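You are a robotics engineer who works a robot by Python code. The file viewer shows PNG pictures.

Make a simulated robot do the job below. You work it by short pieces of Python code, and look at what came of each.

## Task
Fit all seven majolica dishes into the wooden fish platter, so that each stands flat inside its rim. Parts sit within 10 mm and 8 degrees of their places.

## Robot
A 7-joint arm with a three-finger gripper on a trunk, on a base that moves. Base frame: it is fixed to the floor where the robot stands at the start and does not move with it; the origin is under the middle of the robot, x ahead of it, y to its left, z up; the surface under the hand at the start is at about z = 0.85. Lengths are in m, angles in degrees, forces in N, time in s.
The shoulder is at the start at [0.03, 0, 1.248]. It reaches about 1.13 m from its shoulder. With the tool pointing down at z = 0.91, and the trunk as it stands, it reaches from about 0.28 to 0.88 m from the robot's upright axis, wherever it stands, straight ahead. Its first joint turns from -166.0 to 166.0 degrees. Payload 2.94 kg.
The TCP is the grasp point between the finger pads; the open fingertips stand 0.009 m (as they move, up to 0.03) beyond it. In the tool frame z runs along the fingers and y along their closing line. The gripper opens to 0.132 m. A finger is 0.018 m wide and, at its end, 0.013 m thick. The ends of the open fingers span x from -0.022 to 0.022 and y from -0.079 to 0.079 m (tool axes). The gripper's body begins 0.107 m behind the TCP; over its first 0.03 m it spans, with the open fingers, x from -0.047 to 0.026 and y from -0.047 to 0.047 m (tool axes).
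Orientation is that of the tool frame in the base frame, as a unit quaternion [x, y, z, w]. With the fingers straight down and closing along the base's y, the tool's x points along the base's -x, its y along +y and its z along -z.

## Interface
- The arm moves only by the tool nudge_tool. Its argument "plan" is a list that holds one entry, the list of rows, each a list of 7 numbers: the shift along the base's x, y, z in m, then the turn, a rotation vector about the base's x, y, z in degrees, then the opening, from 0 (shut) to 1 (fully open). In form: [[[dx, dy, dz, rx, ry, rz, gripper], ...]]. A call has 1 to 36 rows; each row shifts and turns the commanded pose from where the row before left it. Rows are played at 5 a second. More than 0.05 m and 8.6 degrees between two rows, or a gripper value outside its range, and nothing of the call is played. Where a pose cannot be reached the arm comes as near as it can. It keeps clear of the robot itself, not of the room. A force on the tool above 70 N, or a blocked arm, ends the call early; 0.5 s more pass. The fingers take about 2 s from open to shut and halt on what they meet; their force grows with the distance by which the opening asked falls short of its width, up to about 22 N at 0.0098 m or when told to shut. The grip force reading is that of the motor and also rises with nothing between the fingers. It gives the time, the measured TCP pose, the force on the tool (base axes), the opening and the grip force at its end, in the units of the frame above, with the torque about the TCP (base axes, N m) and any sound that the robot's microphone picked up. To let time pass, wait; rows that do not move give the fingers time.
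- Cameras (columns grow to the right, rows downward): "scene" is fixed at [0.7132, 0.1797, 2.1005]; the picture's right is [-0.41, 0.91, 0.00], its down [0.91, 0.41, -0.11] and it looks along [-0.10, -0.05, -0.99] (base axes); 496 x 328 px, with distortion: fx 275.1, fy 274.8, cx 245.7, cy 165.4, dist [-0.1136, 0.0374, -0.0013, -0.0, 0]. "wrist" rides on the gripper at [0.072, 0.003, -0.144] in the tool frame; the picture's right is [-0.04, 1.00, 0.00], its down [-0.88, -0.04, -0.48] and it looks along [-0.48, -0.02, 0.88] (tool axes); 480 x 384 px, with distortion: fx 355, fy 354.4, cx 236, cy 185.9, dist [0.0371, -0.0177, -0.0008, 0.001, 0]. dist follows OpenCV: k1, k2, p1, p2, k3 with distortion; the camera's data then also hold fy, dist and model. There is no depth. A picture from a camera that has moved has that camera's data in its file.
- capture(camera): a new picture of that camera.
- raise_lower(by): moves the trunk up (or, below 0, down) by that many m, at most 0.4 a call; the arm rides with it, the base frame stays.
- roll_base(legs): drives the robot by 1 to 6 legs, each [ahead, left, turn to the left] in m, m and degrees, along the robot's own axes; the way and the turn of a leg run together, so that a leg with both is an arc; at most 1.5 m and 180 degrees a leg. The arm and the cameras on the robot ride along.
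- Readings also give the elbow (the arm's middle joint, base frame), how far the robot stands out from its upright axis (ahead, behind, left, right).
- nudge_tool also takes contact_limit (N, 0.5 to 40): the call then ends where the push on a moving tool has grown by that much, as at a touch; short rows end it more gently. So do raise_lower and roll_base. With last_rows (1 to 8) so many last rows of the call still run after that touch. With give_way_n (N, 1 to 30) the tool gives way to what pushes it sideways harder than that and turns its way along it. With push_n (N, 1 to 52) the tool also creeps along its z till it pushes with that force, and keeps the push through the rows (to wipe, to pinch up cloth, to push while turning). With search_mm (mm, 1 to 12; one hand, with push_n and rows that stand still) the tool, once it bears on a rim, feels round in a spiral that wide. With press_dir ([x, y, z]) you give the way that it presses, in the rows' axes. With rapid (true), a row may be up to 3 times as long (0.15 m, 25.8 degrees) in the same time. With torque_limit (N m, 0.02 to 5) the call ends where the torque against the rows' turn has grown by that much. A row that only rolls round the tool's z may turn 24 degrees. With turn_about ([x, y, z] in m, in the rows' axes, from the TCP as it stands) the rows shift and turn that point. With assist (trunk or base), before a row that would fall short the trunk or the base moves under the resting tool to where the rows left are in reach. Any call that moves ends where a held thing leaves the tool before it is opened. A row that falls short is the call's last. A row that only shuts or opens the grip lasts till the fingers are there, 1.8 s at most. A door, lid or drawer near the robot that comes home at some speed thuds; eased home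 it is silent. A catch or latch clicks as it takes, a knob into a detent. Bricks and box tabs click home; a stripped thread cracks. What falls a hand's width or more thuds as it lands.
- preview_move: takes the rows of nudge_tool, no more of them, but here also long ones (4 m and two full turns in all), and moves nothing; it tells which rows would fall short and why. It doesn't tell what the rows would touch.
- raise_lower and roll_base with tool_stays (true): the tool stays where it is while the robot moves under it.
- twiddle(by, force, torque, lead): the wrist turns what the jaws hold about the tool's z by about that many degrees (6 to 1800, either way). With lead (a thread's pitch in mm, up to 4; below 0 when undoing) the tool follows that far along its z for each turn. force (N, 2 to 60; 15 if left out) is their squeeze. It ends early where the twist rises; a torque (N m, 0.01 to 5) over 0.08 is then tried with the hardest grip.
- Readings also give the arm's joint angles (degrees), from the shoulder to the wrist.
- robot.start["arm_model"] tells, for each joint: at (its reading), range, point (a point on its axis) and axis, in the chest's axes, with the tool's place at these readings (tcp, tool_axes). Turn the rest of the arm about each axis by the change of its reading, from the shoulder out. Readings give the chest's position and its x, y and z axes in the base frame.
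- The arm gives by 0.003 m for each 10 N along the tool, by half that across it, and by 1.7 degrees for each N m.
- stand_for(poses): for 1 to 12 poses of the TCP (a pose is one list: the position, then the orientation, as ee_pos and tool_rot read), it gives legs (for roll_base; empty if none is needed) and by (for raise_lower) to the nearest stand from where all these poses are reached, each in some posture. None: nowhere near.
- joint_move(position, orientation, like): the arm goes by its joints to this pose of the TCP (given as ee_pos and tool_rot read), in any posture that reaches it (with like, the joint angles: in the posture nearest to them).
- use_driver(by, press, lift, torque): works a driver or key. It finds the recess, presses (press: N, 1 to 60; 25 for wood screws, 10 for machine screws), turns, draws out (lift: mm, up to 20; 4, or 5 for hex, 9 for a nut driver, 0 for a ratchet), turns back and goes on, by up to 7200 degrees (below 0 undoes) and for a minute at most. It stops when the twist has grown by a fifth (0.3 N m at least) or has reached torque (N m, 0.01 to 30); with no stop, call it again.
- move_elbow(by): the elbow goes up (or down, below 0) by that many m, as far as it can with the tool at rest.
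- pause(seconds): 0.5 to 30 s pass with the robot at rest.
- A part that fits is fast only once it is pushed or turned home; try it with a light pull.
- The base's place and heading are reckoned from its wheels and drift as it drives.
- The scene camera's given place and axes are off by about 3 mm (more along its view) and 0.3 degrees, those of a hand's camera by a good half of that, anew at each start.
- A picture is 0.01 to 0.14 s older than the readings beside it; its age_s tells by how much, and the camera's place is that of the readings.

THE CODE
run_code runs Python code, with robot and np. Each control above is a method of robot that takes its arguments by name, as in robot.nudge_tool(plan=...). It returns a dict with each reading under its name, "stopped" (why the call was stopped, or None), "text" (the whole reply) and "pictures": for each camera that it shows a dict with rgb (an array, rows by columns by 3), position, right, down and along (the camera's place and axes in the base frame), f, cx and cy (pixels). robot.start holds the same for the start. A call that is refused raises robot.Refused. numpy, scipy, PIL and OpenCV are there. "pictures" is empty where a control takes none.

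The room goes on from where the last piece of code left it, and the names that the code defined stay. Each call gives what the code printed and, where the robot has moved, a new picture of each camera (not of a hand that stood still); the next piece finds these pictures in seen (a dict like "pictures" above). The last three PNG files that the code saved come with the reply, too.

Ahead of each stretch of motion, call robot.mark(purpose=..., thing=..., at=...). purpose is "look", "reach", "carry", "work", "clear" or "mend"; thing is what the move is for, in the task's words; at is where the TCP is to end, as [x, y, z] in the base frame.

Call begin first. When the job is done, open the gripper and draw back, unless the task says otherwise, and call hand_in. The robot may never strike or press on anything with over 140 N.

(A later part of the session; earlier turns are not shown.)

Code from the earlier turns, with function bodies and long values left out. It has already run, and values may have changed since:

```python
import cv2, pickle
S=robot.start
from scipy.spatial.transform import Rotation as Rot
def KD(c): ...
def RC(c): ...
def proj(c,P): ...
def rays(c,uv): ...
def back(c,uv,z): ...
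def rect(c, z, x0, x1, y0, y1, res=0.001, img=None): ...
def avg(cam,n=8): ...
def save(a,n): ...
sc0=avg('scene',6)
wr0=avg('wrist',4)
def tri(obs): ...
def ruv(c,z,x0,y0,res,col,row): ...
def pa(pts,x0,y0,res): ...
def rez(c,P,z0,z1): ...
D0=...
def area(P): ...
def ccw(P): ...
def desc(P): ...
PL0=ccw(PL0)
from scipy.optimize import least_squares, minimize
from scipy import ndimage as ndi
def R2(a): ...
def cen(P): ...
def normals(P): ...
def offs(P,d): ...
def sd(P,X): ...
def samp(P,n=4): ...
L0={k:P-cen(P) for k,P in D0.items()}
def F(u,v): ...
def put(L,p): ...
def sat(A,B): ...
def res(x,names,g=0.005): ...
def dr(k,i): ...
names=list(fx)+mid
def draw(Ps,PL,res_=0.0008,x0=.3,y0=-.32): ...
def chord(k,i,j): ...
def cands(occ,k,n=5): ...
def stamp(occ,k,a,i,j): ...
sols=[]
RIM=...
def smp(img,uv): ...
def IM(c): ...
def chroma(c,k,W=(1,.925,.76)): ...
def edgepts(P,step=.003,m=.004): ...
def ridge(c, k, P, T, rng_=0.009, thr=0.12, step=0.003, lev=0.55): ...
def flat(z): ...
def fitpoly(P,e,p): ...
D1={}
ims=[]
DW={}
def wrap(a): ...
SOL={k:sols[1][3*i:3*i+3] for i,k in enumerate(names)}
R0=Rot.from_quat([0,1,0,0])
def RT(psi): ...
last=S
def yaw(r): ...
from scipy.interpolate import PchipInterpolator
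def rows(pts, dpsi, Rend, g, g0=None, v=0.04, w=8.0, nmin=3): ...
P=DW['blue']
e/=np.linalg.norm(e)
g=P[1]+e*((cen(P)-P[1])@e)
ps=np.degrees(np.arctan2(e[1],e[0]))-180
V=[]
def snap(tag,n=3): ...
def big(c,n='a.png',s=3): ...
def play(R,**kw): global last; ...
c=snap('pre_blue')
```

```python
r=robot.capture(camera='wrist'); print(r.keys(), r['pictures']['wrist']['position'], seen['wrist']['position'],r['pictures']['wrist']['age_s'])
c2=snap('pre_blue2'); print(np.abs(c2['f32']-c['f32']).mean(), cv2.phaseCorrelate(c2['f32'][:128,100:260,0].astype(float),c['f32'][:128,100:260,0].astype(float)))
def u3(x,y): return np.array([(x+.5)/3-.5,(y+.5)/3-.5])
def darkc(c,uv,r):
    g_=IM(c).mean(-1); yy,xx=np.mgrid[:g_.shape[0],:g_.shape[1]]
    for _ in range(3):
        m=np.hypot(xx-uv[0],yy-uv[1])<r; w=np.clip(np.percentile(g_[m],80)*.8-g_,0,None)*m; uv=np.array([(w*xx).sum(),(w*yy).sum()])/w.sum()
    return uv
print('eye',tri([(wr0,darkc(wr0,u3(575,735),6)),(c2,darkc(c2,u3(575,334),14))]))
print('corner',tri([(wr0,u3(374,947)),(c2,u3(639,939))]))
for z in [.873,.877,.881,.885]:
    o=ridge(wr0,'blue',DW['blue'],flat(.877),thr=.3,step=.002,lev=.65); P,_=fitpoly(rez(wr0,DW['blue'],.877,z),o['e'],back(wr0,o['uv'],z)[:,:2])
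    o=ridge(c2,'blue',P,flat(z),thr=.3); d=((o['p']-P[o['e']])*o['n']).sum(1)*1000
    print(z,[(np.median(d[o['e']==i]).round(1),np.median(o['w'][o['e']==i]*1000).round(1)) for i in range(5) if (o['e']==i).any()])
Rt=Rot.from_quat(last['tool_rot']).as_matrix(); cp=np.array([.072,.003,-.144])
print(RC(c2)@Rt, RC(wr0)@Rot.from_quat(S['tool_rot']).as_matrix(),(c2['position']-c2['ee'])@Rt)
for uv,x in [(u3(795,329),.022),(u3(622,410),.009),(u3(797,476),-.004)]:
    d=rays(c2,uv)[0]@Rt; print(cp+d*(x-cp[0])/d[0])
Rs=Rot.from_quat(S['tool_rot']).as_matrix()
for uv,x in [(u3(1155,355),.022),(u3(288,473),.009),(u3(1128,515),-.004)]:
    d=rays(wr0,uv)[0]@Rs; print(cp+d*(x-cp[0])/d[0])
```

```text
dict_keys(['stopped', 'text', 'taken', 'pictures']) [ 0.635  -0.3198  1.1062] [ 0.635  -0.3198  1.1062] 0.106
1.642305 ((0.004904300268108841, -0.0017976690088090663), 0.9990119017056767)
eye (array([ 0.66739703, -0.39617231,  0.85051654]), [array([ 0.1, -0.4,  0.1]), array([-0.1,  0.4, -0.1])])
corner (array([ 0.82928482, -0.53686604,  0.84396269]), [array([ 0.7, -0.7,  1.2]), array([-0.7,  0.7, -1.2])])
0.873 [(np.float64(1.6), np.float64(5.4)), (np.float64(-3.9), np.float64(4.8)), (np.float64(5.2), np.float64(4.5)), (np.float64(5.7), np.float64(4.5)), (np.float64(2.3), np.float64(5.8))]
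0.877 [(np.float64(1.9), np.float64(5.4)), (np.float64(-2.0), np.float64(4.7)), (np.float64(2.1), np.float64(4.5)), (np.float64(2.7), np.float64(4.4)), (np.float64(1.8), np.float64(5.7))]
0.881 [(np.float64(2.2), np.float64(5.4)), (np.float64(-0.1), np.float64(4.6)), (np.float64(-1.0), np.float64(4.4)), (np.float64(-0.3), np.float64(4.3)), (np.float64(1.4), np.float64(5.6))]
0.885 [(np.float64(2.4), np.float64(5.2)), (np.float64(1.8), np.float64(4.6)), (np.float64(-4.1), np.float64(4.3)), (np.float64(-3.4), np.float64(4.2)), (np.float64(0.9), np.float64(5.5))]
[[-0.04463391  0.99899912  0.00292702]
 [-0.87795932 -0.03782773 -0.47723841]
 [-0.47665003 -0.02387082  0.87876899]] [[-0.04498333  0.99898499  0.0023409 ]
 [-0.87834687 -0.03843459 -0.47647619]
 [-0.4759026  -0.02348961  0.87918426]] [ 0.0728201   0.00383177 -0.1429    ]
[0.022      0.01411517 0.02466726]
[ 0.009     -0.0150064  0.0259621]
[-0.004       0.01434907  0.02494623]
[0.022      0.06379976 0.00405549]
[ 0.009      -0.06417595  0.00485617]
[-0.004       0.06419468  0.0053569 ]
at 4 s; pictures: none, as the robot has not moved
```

```python
def fitpose(L,e,p,x0):
    N=normals(L)
    s=least_squares(lambda x:(((p-x[:2])@R2(x[2])-L[e])*N[e]).sum(1)*1000,x0,loss='soft_l1',f_scale=.4,x_scale=[.001,.001,.01]); return s.x,s.fun
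ZR=.880
def locate(c,k,P,z=None,thr=.3):
    z=ZR if z is None else z
    L=P-cen(P); x=np.r_[cen(P),0]
    for rg in (.014,.008,.007):
        o=ridge(c,k,put(L,x),flat(z),rng_=rg,thr=thr,step=.002); x,r=fitpose(L,o['e'],o['p'],x)
    print(k,'n',len(r),'rms',r.std().round(2),'shift',((x[:2]-cen(P))*1000).round(1),np.degrees(x[2]).round(2),'edge res',[(int((o['e']==i).sum()),float(np.median(r[o['e']==i]).round(1))) for i in range(len(P)) if (o['e']==i).any()])
    return put(L,x),o
def grasp(P,i,s=None,ds=0):
    j=(i+1)%len(P); L=np.linalg.norm(P[j]-P[i]); e=(P[j]-P[i])/L
    if s is None: s=np.clip((cen(P)-P[i])@e+ds,.024,L-.024)
    return P[i]+e*s, wrap(np.degrees(np.arctan2(e[1],e[0]))-180)
Pb,o=locate(c2,'blue',rez(wr0,DW['blue'],.877,ZR))
g,ps=grasp(Pb,1); print(g,ps)
robot.mark(purpose='reach',thing='blue majolica dish (head)',at=[float(g[0]),float(g[1]),.887])
play(rows([[*g,.887]],wrap(ps-yaw(last)),RT(ps),.22,v=.025))
c=snap('at_blue'); big(c); Pb2,o=locate(c,'blue',Pb); print(grasp(Pb2,1))
```

```text
blue n 128 rms 0.19 shift [ 0.4 -1.2] 0.02 edge res [(6, 0.9), (64, 0.1), (24, 0.1), (23, 0.2), (11, 0.2)]
[ 0.68775828 -0.3710682 ] -40.49576979718037
6 rows; None {'time': 5.3, 'ee_pos': [0.6932, -0.3718, 0.8875], 'tool_rot': [0.343, 0.939, 0.003, 0.003], 'ft_force': [3.0, 1.3, 4.4], 'wrist_torque': [0.11, 0.08, 0.09], 'grip_width': 0.0323, 'grasp_force': 4.1, 'joint angles': [29.5, 57.0, 14.4, 59.3, 0.6, 48.7, 10.2]} yaw -40.13
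["joints allow a turn about the tool's z of: [160.0, -180.0]"]
numpy/_core/_methods.py:222: RuntimeWarning: Degrees of freedom <= 0 for slice
  ret = _var(a, axis=axis, dtype=dtype, out=out, ddof=ddof,
numpy/_core/_methods.py:180: RuntimeWarning: invalid value encountered in divide
  arrmean = um.true_divide(arrmean, div, out=arrmean,
numpy/_core/_methods.py:214: RuntimeWarning: invalid value encountered in scalar divide
  ret = ret.dtype.type(ret / rcount)
blue n 0 rms nan shift [-94.2  70. ] 2.06 edge res []
(array([ 0.59264098, -0.30037658]), np.float64(-38.4369327682017))
at 5 s; pictures: scene, wrist, a.png
```

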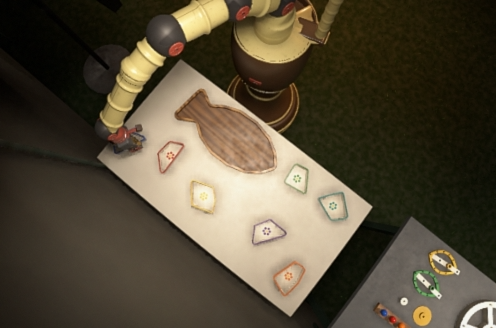

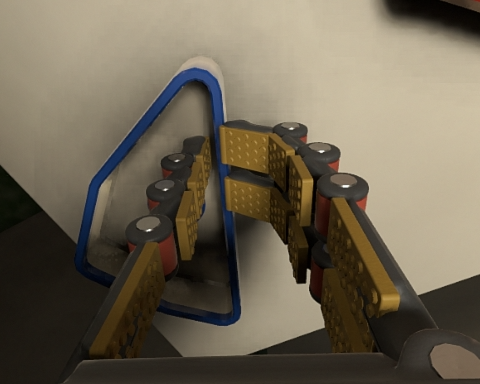

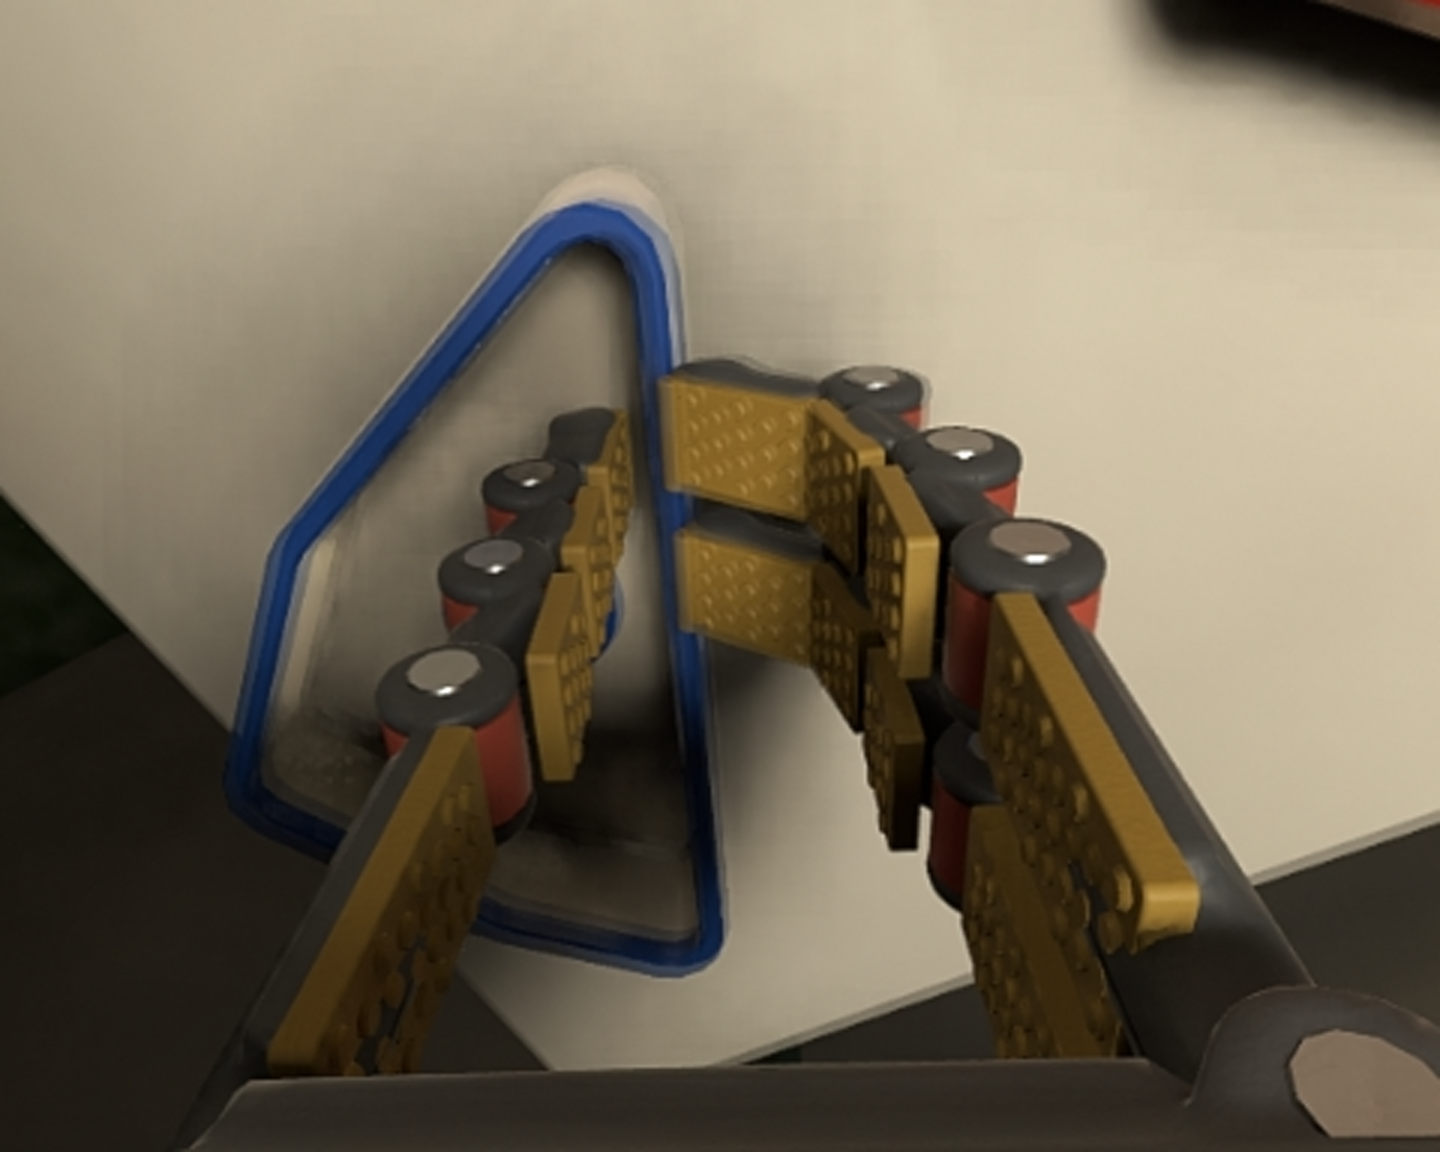

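```python
print(last['text'])
V.pop(); c=snap('at_blue_curl'); big(c); print(c['position'],c['sd'],seen['wrist']['position'])
s1=avg('scene',2)
save(np.hstack([rect(sc0,.88,.55,.85,-.6,-.2,.0006),rect(s1,.88,.55,.85,-.6,-.2,.0006)]),'b.png')
def overlay(c,polys,n='a.png',s=3):
    im=cv2.resize(c['rgb'],None,fx=s,fy=s,interpolation=cv2.INTER_CUBIC)
    for P3,col in polys:
        Q=np.concatenate([a+(b-a)*np.linspace(0,1,10)[:,None] for a,b in zip(P3,np.roll(P3,-1,0))])
        uv=(proj(c,Q)+.5)*s-.5; cv2.polylines(im,[np.round(np.clip(uv,-1e4,1e4)*16).astype(np.int32)],True,col,1,cv2.LINE_AA,4)
    save(im,n)
Pb2,o=locate(c,'blue',Pb,thr=.2)
overlay(c,[(flat(ZR)(Pb),(255,255,0)),(flat(ZR)(Pb2),(0,255,0))])
```

```text
time: 5.3
ee_pos: [0.6932, -0.3718, 0.8875]
tool_rot: [0.343, 0.939, 0.003, 0.003]
ft_force: [3.0, 1.3, 4.4]
wrist_torque: [0.11, 0.08, 0.09]
grip_width: 0.0323
grasp_force: 4.1
joint angles: [29.5, 57.0, 14.4, 59.3, 0.6, 48.7, 10.2]
elbow: [0.3892, -0.2041, 1.4006]
joints allow a turn about the tool's z of: [160.0, -180.0]
trunk travel left (down, up): [-0.311, 0.229]
robot x, y, heading: [0.001, 0.0004, -0.1]
stands out: [0.757, 0.27, 0.271, 0.434]
chest position: [0.0088, -0.0018, 1.247]
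chest axes: [[1.0, -0.0002, -0.0064], [0.0002, 1.0, 0.0015], [0.0064, -0.0015, 1.0]]
[ 0.6373 -0.3238  1.0276] 3.500075 [ 0.6398 -0.3245  1.0304]
blue n 103 rms 0.76 shift [ 27.6 -33.3] 3.45 edge res [(6, -3.3), (44, -0.1), (30, -0.0), (23, -0.3)]
at 5 s; pictures: b.png, a.png
```

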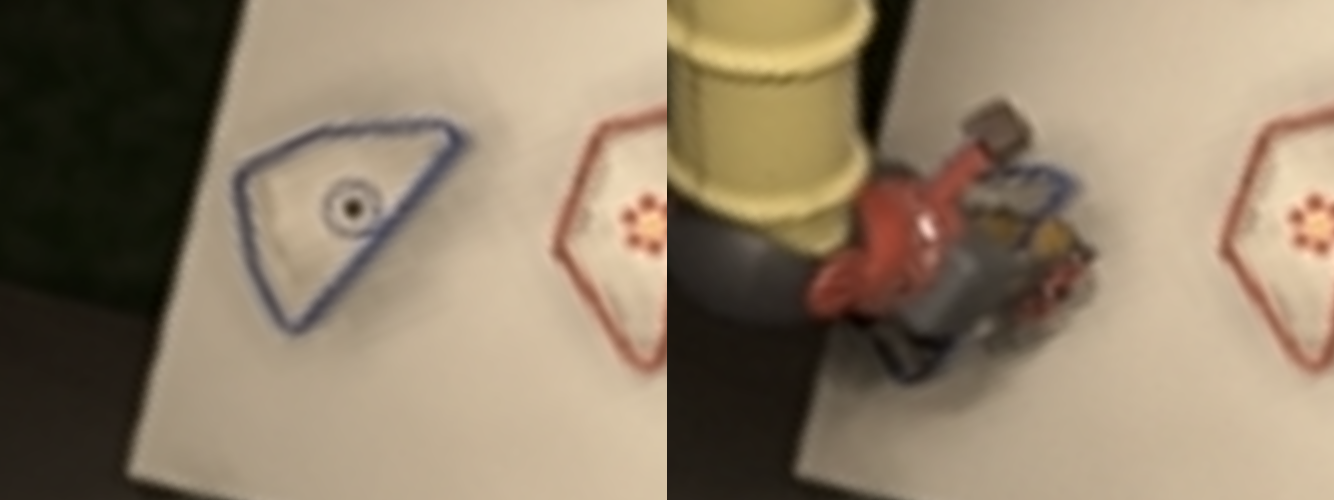

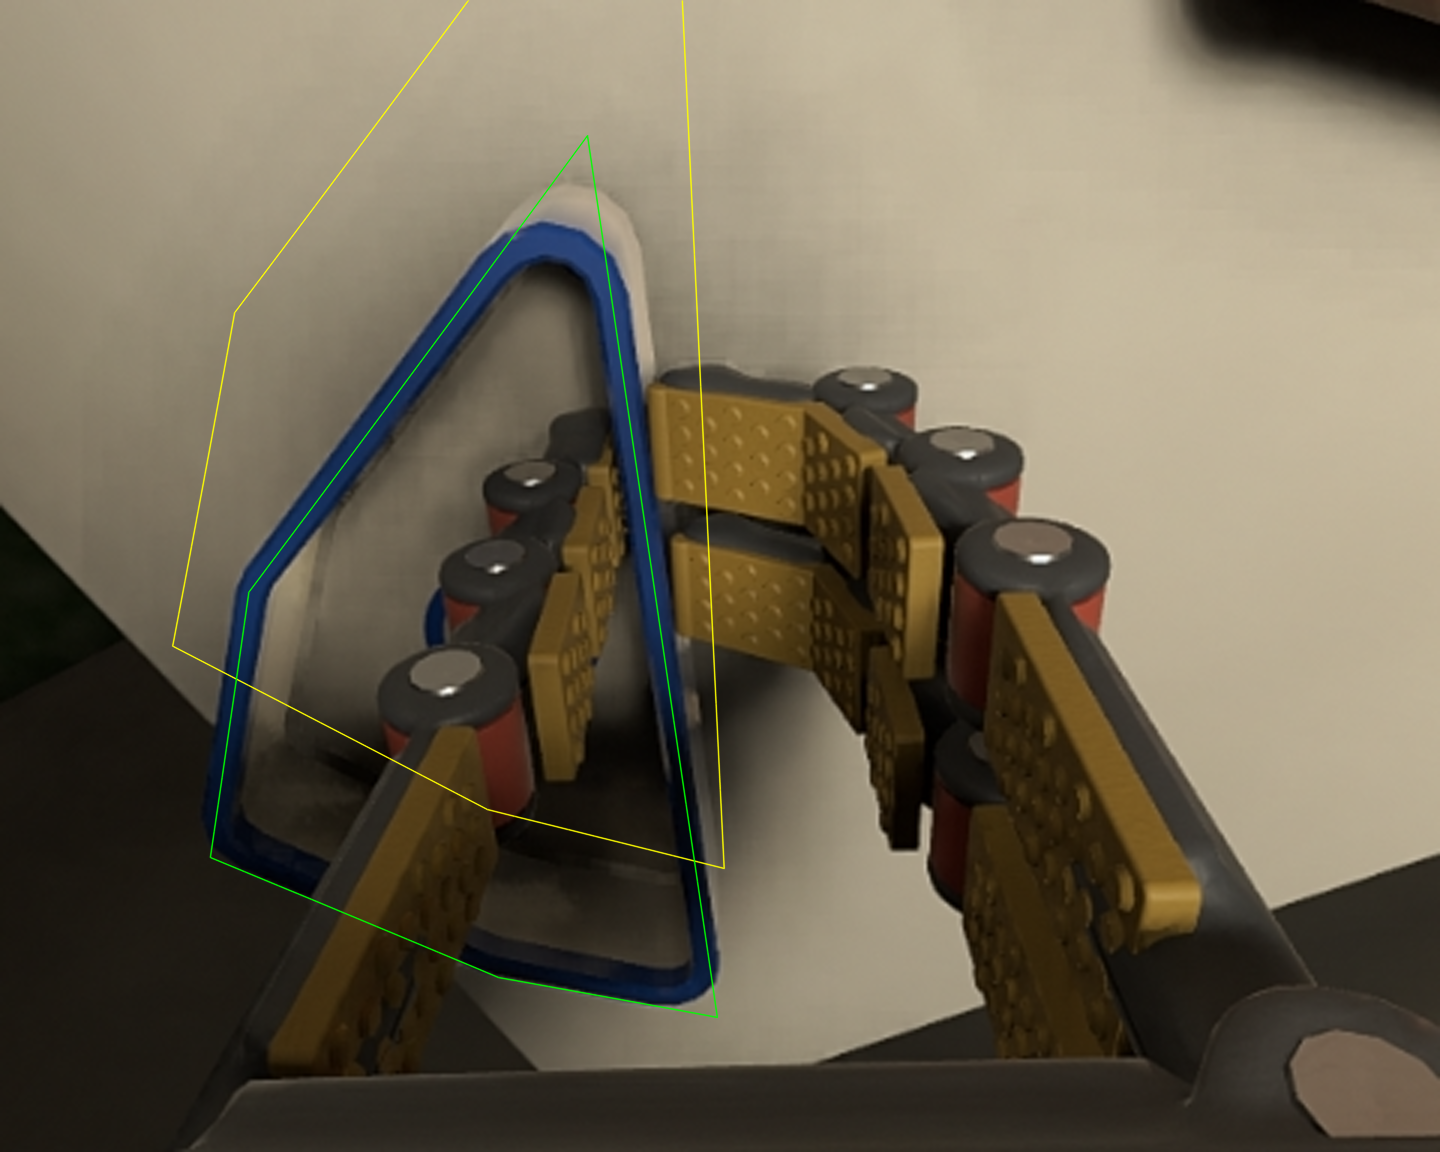

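```python
robot.mark(purpose='mend',thing='blue majolica dish (head)',at=[.6907,-.3711,.922])
play([[0,0,0,0,0,0,.33]]+[[0,0,dz,0,0,0,.33] for dz in (.004,.008,.011,.009,.005)])
c=snap('x',2); V.pop(); print(c['position'],c['sd'])
c=snap('pre_blue3'); print(c['position'],c['sd'])
Pb3,o=locate(c,'blue',Pb2,thr=.2); print(grasp(Pb3,1))
overlay(c,[(flat(ZR)(Pb3),(0,255,0))])
```

```text
6 rows; None {'time': 7.5, 'ee_pos': [0.6875, -0.3717, 0.9228], 'tool_rot': [0.344, 0.939, -0.002, 0.001], 'ft_force': [-0.2, 0.0, 0.2], 'wrist_torque': [0.03, -0.01, -0.02], 'grip_width': 0.0436, 'grasp_force': 0.0, 'joint angles': [29.5, 53.4, 14.4, 61.6, -0.1, 50.0, 10.8]} yaw -40.24
["joints allow a turn about the tool's z of: [160.0, -180.0]"]
[ 0.6347 -0.3224  1.0651] 1.5266186
[ 0.6347 -0.3224  1.0651] 3.2210758
blue n 115 rms 0.41 shift [ 3.7 -3. ] 0.97 edge res [(6, -0.4), (56, -0.0), (30, -0.1), (23, 0.1)]
(array([ 0.71713933, -0.40577371]), np.float64(-36.07265471110435))
at 7 s; pictures: scene, wrist, a.png
```

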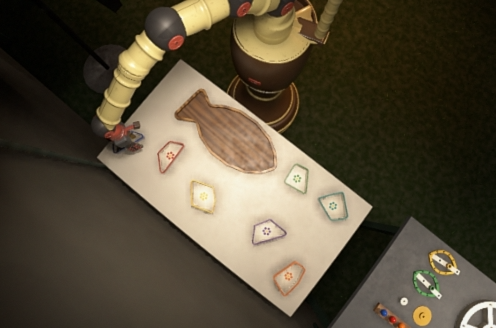

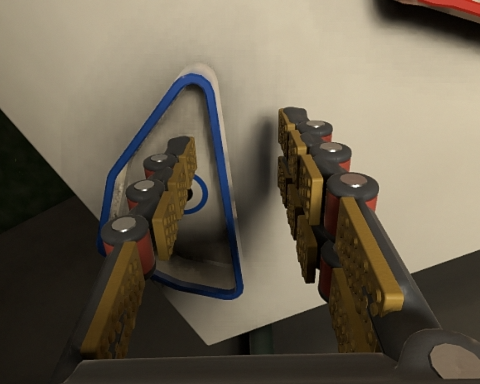

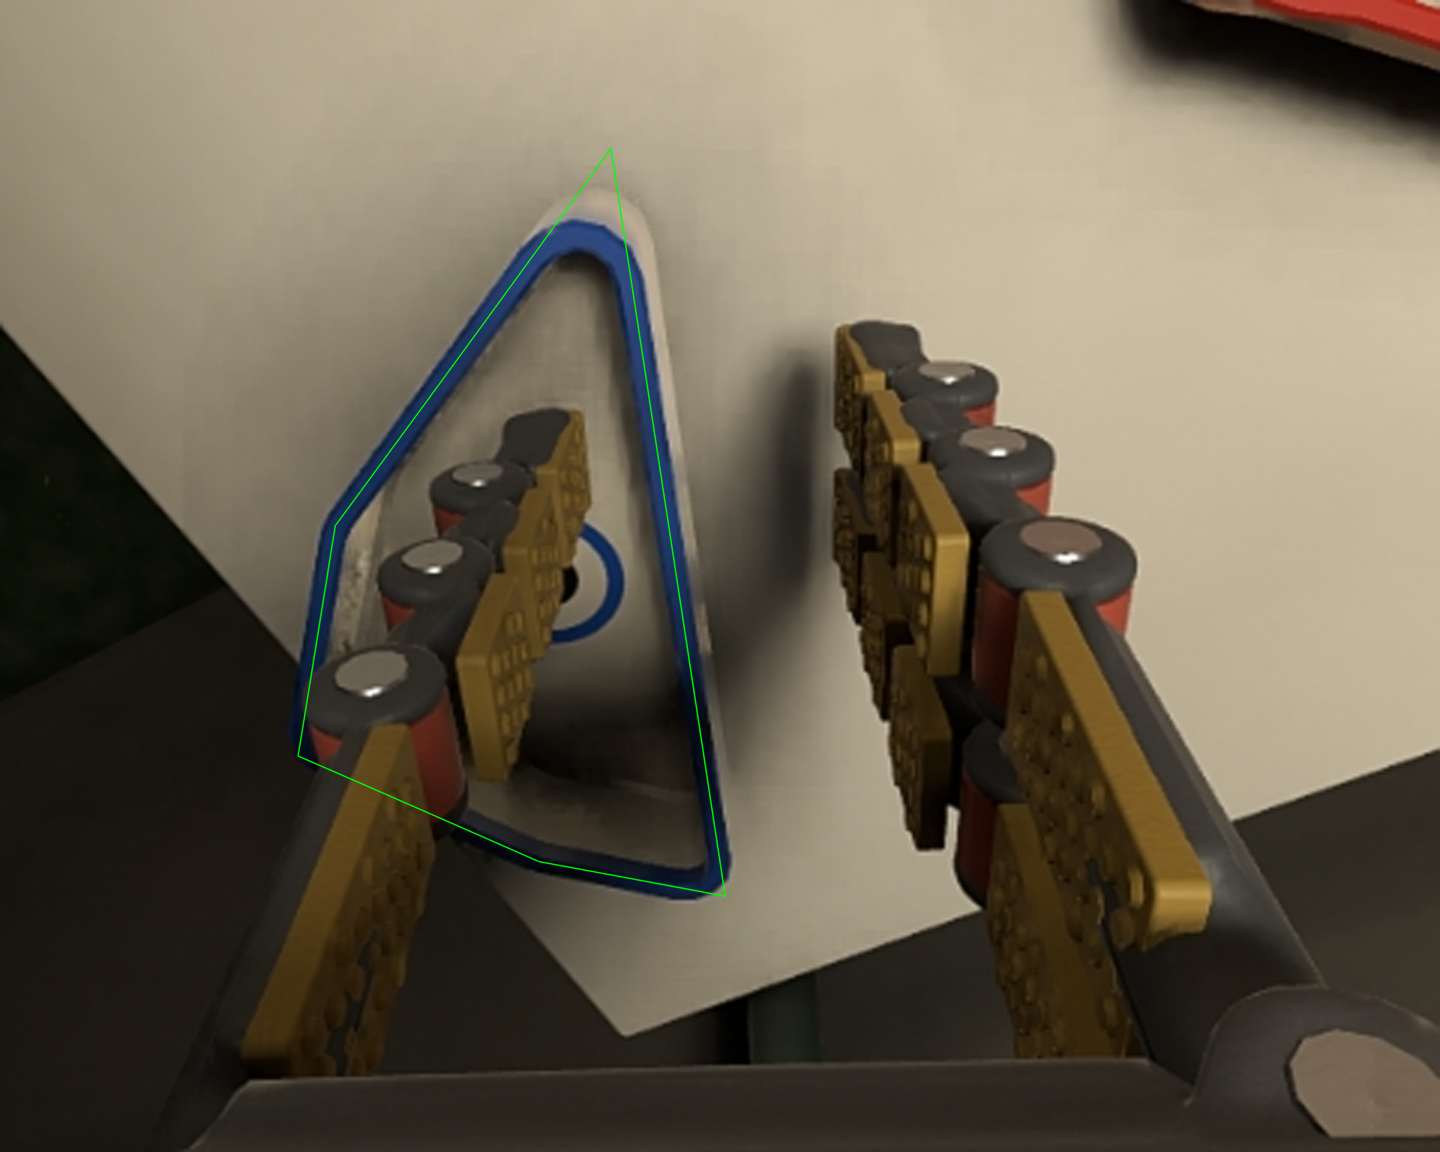

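```python
print(back(c,u3(627,1036),.845),back(c2,u3(639,939),.845),back(wr0,u3(374,947),.845))
g,ps=grasp(Pb3,1)
robot.mark(purpose='reach',thing='blue majolica dish (head)',at=[float(g[0]),float(g[1]),.888])
play(rows([[*g,.915],[*g,.889]],wrap(ps-yaw(last)),RT(ps),.24,v=.012),contact_limit=4)
c=snap('at_blue'); print(c['position'],c['sd'])
Pb4,o=locate(c,'blue',Pb3,thr=.2); print(grasp(Pb4,1))
overlay(c,[(flat(ZR)(Pb4),(0,255,0))])
```

```text
[[ 0.82878624 -0.53677986  0.845     ]] [[ 0.83009786 -0.53771333  0.845     ]] [[ 0.82614153 -0.53504398  0.845     ]]
11 rows; None {'time': 11.1, 'ee_pos': [0.7181, -0.4067, 0.8869], 'tool_rot': [0.312, 0.95, 0.002, -0.003], 'ft_force': [0.3, -0.7, -0.1], 'wrist_torque': [0.01, -0.02, -0.02], 'grip_width': 0.0313, 'grasp_force': 0.0, 'joint angles': [30.6, 64.6, 10.2, 49.6, 0.2, 55.6, 5.6]} yaw -36.36
["joints allow a turn about the tool's z of: [160.0, -170.0]"]
[ 0.6623 -0.3606  1.0318] 1.4214939
blue n 116 rms 0.24 shift [0.5 0.6] -0.04 edge res [(56, -0.0), (25, -0.1), (23, 0.1), (12, 0.0)]
(array([ 0.71764549, -0.40518017]), np.float64(-36.10902177277035))
at 11 s; pictures: scene, wrist, a.png
```

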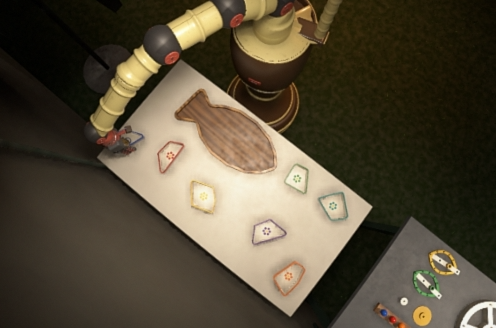

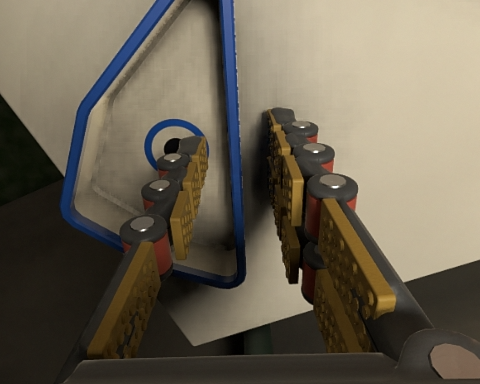

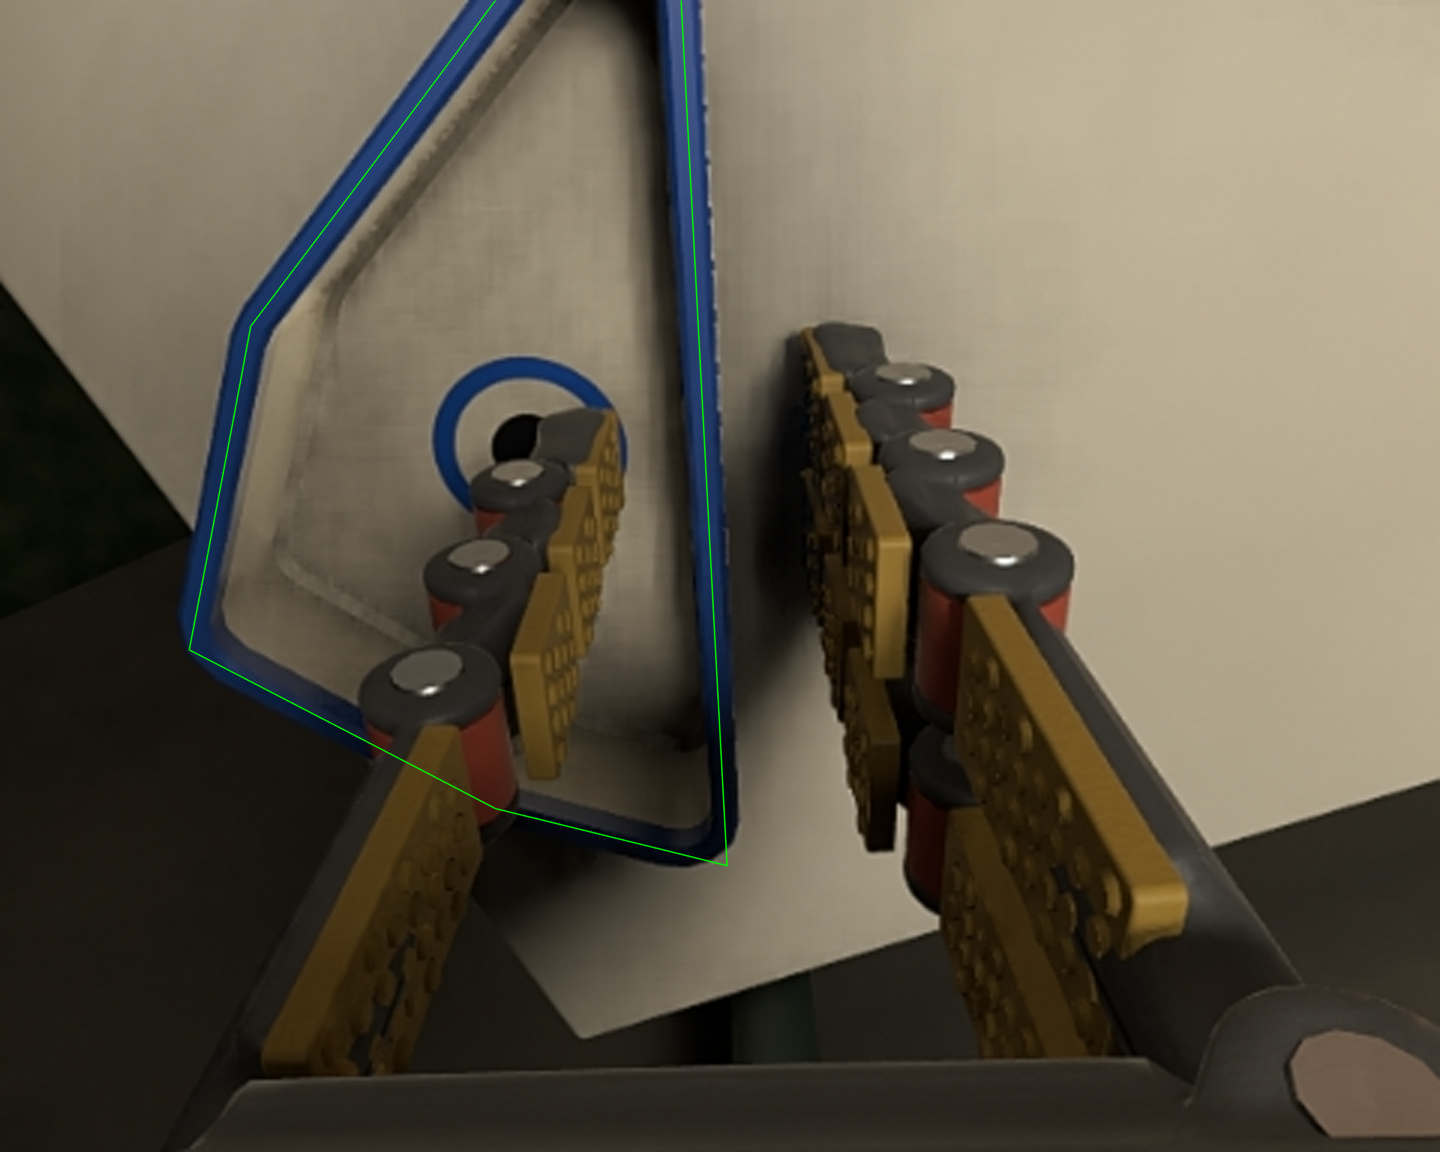

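```python
play([[0,0,0,0,0,0,0]])
c=snap('grip_blue'); print(c['position'],c['sd'])
Pb5,o=locate(c,'blue',Pb4,thr=.2); print(grasp(Pb5,1))
overlay(c,[(flat(ZR)(Pb5),(0,255,0))])
```

```text
1 rows; None {'time': 12.5, 'ee_pos': [0.7178, -0.4062, 0.8867], 'tool_rot': [0.312, 0.95, -0.001, -0.001], 'ft_force': [-0.1, 0.9, -0.1], 'wrist_torque': [-0.03, -0.01, -0.02], 'grip_width': 0.0049, 'grasp_force': 20.3, 'joint angles': [30.5, 64.2, 10.4, 50.1, -0.2, 55.0, 5.9]} yaw -36.36
['mean force: [0.04, -0.27, -0.02]', "joints allow a turn about the tool's z of: [160.0, -170.0]"]
[ 0.6632 -0.3596  1.0318] 3.2744195
blue n 92 rms 0.17 shift [ 1.5 -0.5] -0.53 edge res [(31, 0.1), (25, 0.1), (23, 0.0), (13, 0.3)]
(array([ 0.71936951, -0.40588918]), np.float64(-36.63808564451412))
at 12 s; pictures: scene, wrist, a.png
```

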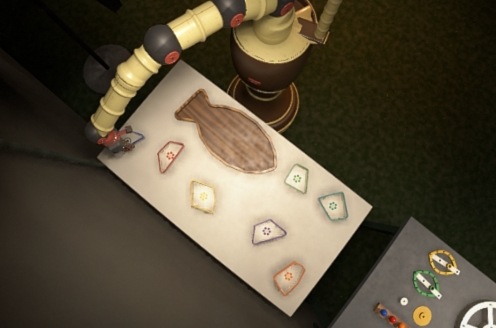

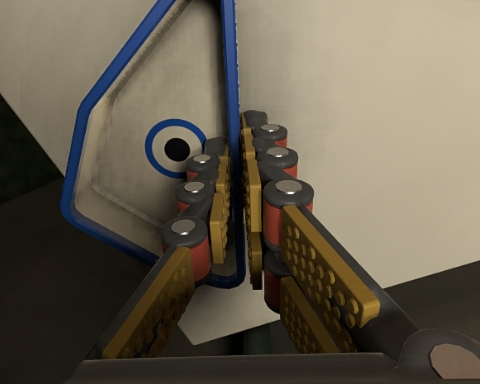

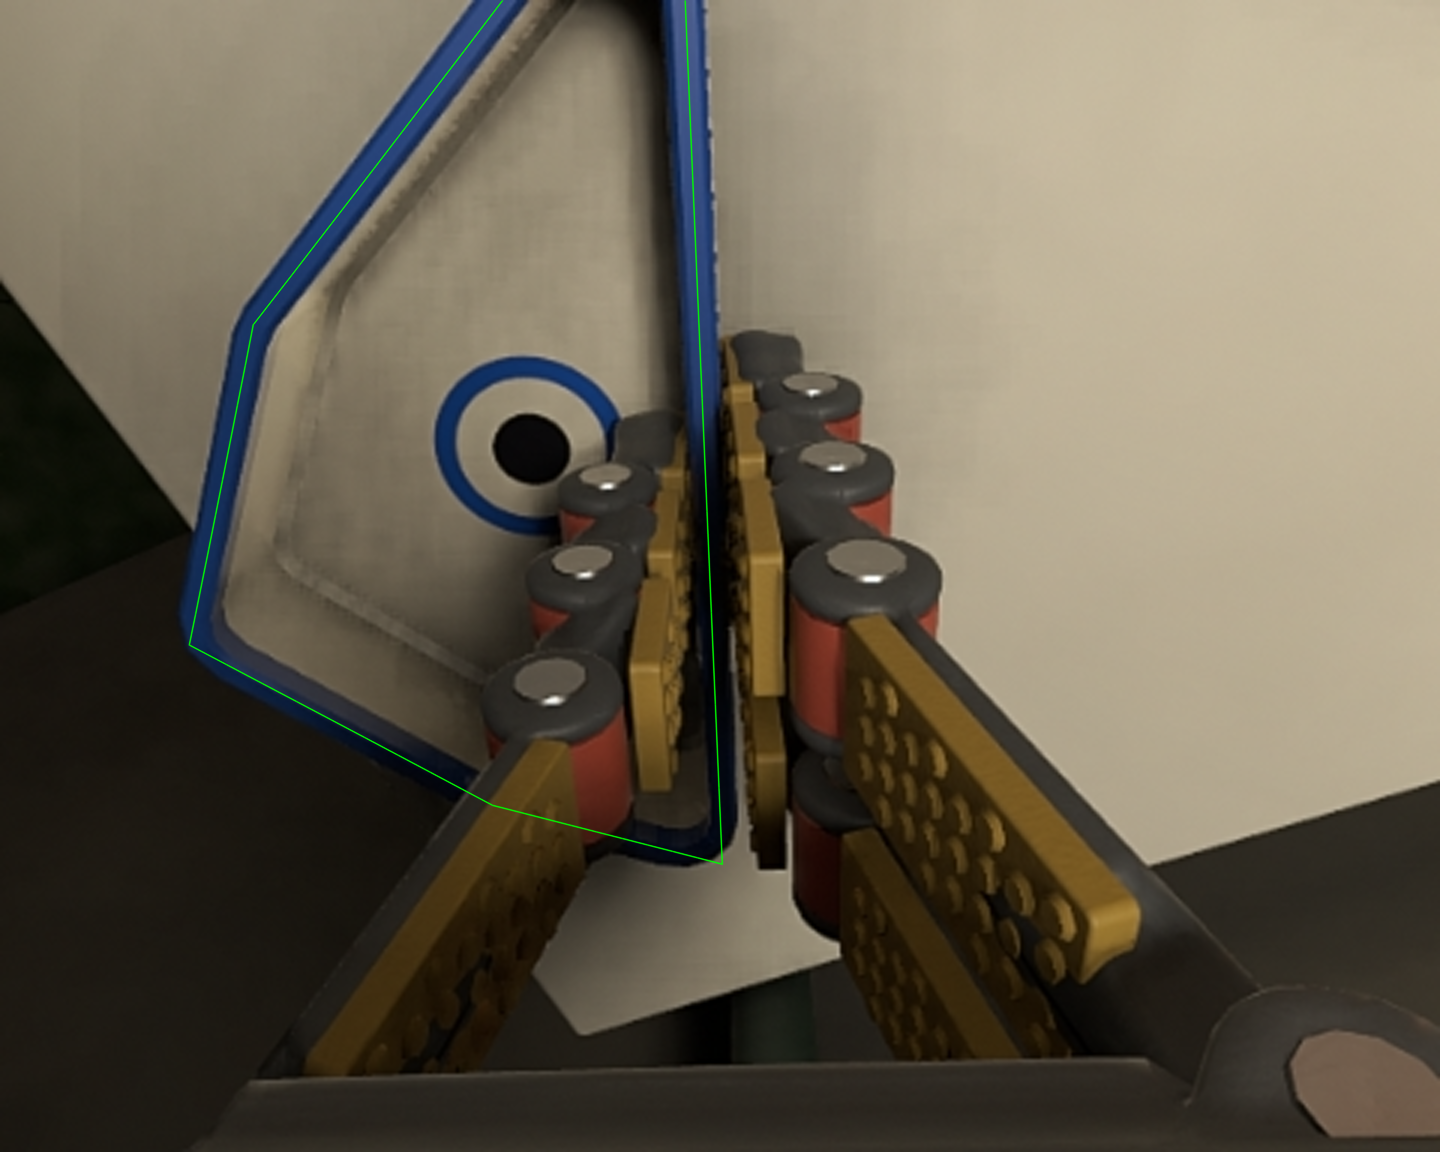

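```python
def rigid(A,B):
    a,b=A.mean(0),B.mean(0); H=(A-a).T@(B-b); th=np.arctan2(H[0,1]-H[1,0],H[0,0]+H[1,1]); return th,b-R2(th)@a
Q=put(L0['blue'],SOL['blue'])+[-.004,.004]
th,t=rigid(Pb5,Q); tp=R2(th)@np.array(last['ee_pos'][:2])+t; dps=np.degrees(th)%360; pd=yaw(last)+dps
ty=np.array([-np.sin(np.radians(pd)),np.cos(np.radians(pd))]); w1=tp+ty*.055; print(tp,dps,pd,w1)
p0=np.array(last['ee_pos'])
def lift_rows(h=.045,g=0): return [[0,0,h*f,0,0,0,g] for f in (.1,.2,.3,.4)]
def rows_from(pre,*a,**k):
    global last
    sv=last; last=dict(last); last['ee_pos']=np.array(sv['ee_pos'])+np.array(pre)[:,:3].sum(0)
    try: return pre+rows(*a,**k)
    finally: last=sv
R=rows_from(lift_rows(),[[.68,-.33,.985],[.54,-.02,.98],[*w1,.93]],dps,RT(pd),0)
print(len(R),robot.preview_move(plan=[R])['text'])
```

```text
[0.51757471 0.15167491] 192.19830273587465 155.83585707414065 [0.49506035 0.10149421]
31 every row is in reach
at 12 s; pictures: scene, wrist
```

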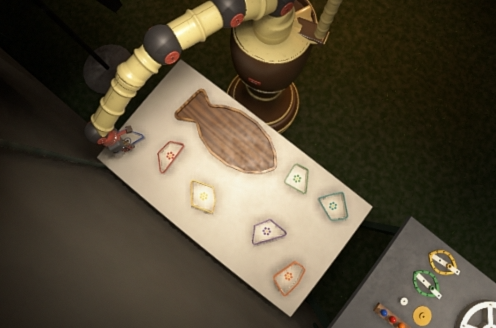

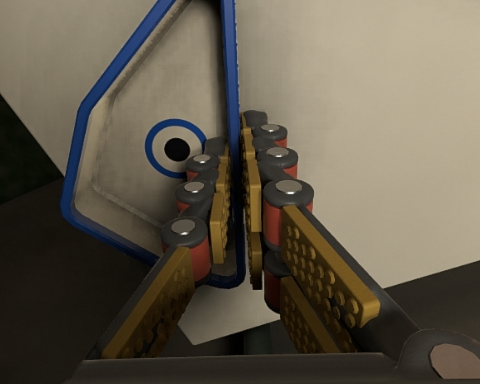

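```python
robot.mark(purpose='carry',thing='blue majolica dish (head)',at=[float(tp[0]),float(tp[1]),.895])
play([[0,0,dz,0,0,0,0] for dz in (.005,.012,.016,.012)])
c=snap('lift_blue'); print(c['position'],c['sd'])
save(cv2.resize((c['f32']+V[-2]['f32'])/2,None,fx=3,fy=3,interpolation=cv2.INTER_CUBIC),'a.png')
print(darkc(c,u3(531,449),18),darkc(V[-2],u3(531,449),18))
```

```text
4 rows; None {'time': 13.7, 'ee_pos': [0.7172, -0.4036, 0.9337], 'tool_rot': [0.312, 0.95, 0.0, -0.001], 'ft_force': [0.0, -0.1, -2.5], 'wrist_torque': [0.07, -0.04, 0.0], 'grip_width': 0.0049, 'grasp_force': 20.6, 'joint angles': [30.5, 60.4, 10.0, 52.0, 0.0, 57.3, 5.8]} yaw -36.36
["joints allow a turn about the tool's z of: [160.0, -170.0]"]
[ 0.6613 -0.3586  1.0768] 2.1478515
[177.99420113 150.64767451] [177.78585986 150.87194732]
at 14 s; pictures: scene, wrist, a.png
```

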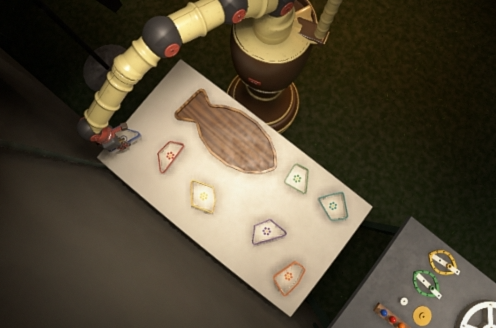

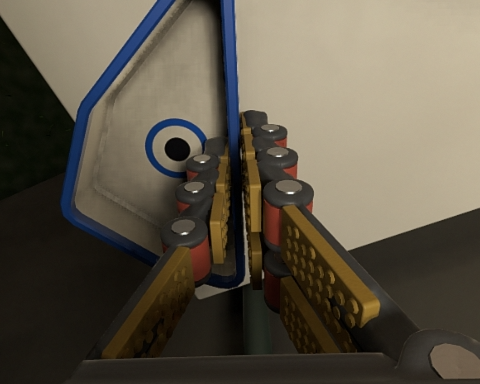

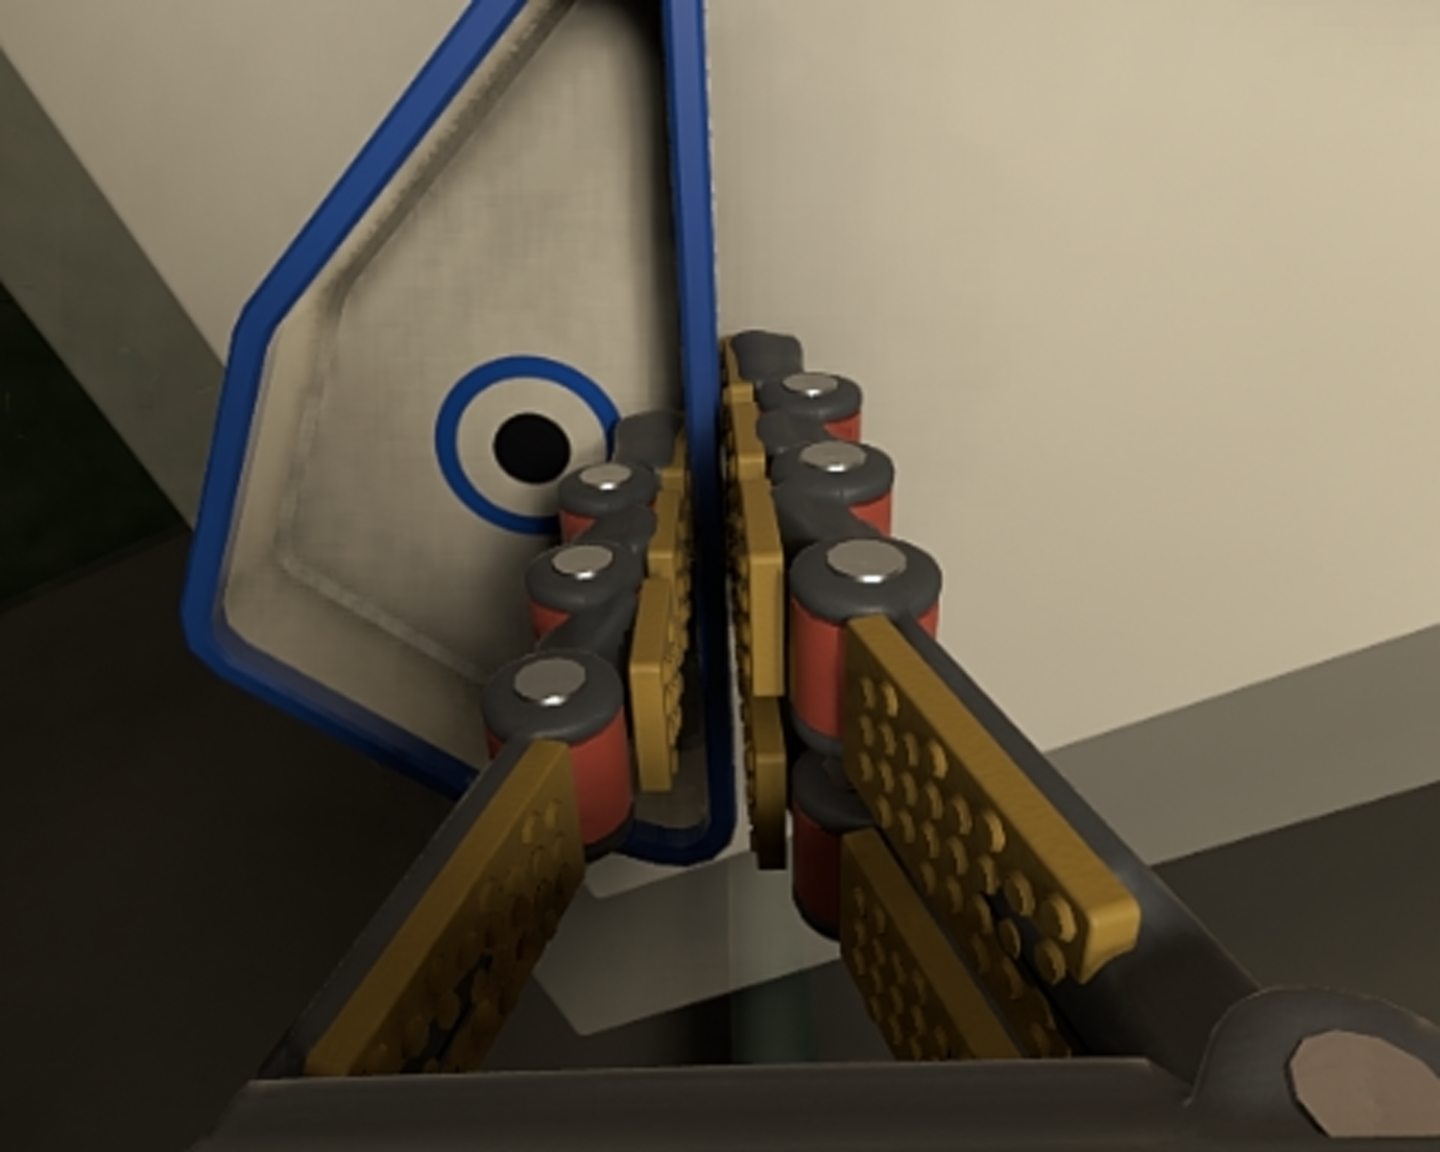

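```python
play(rows([[.68,-.33,.985],[.54,-.02,.98],[*w1,.93]],dps,RT(pd),0))
c=snap('pre_place_blue'); print(c['position'],c['sd']); big(c)
print(darkc(c,u3(531,449),18))
s1=avg('scene',2)
save(np.hstack([rect(sc0,.88,.25,1.1,-.55,.75,.0015),rect(s1,.88,.25,1.1,-.55,.75,.0015)]),'b.png')
```

```text
27 rows; None {'time': 20.0, 'ee_pos': [0.496, 0.1005, 0.9303], 'tool_rot': [0.978, -0.21, -0.002, 0.001], 'ft_force': [0.0, 0.3, -2.7], 'wrist_torque': [-0.04, -0.02, -0.01], 'grip_width': 0.0049, 'grasp_force': 21.0, 'joint angles': [-12.1, 18.2, 33.8, 104.8, 0.2, 23.1, -143.8]} yaw 155.76
["joints allow a turn about the tool's z of: [310.0, -20.0]"]
[0.562  0.0691 1.0715] 1.8289411
[183.09397544 148.47637149]
at 20 s; pictures: scene, wrist, a.png, b.png
```

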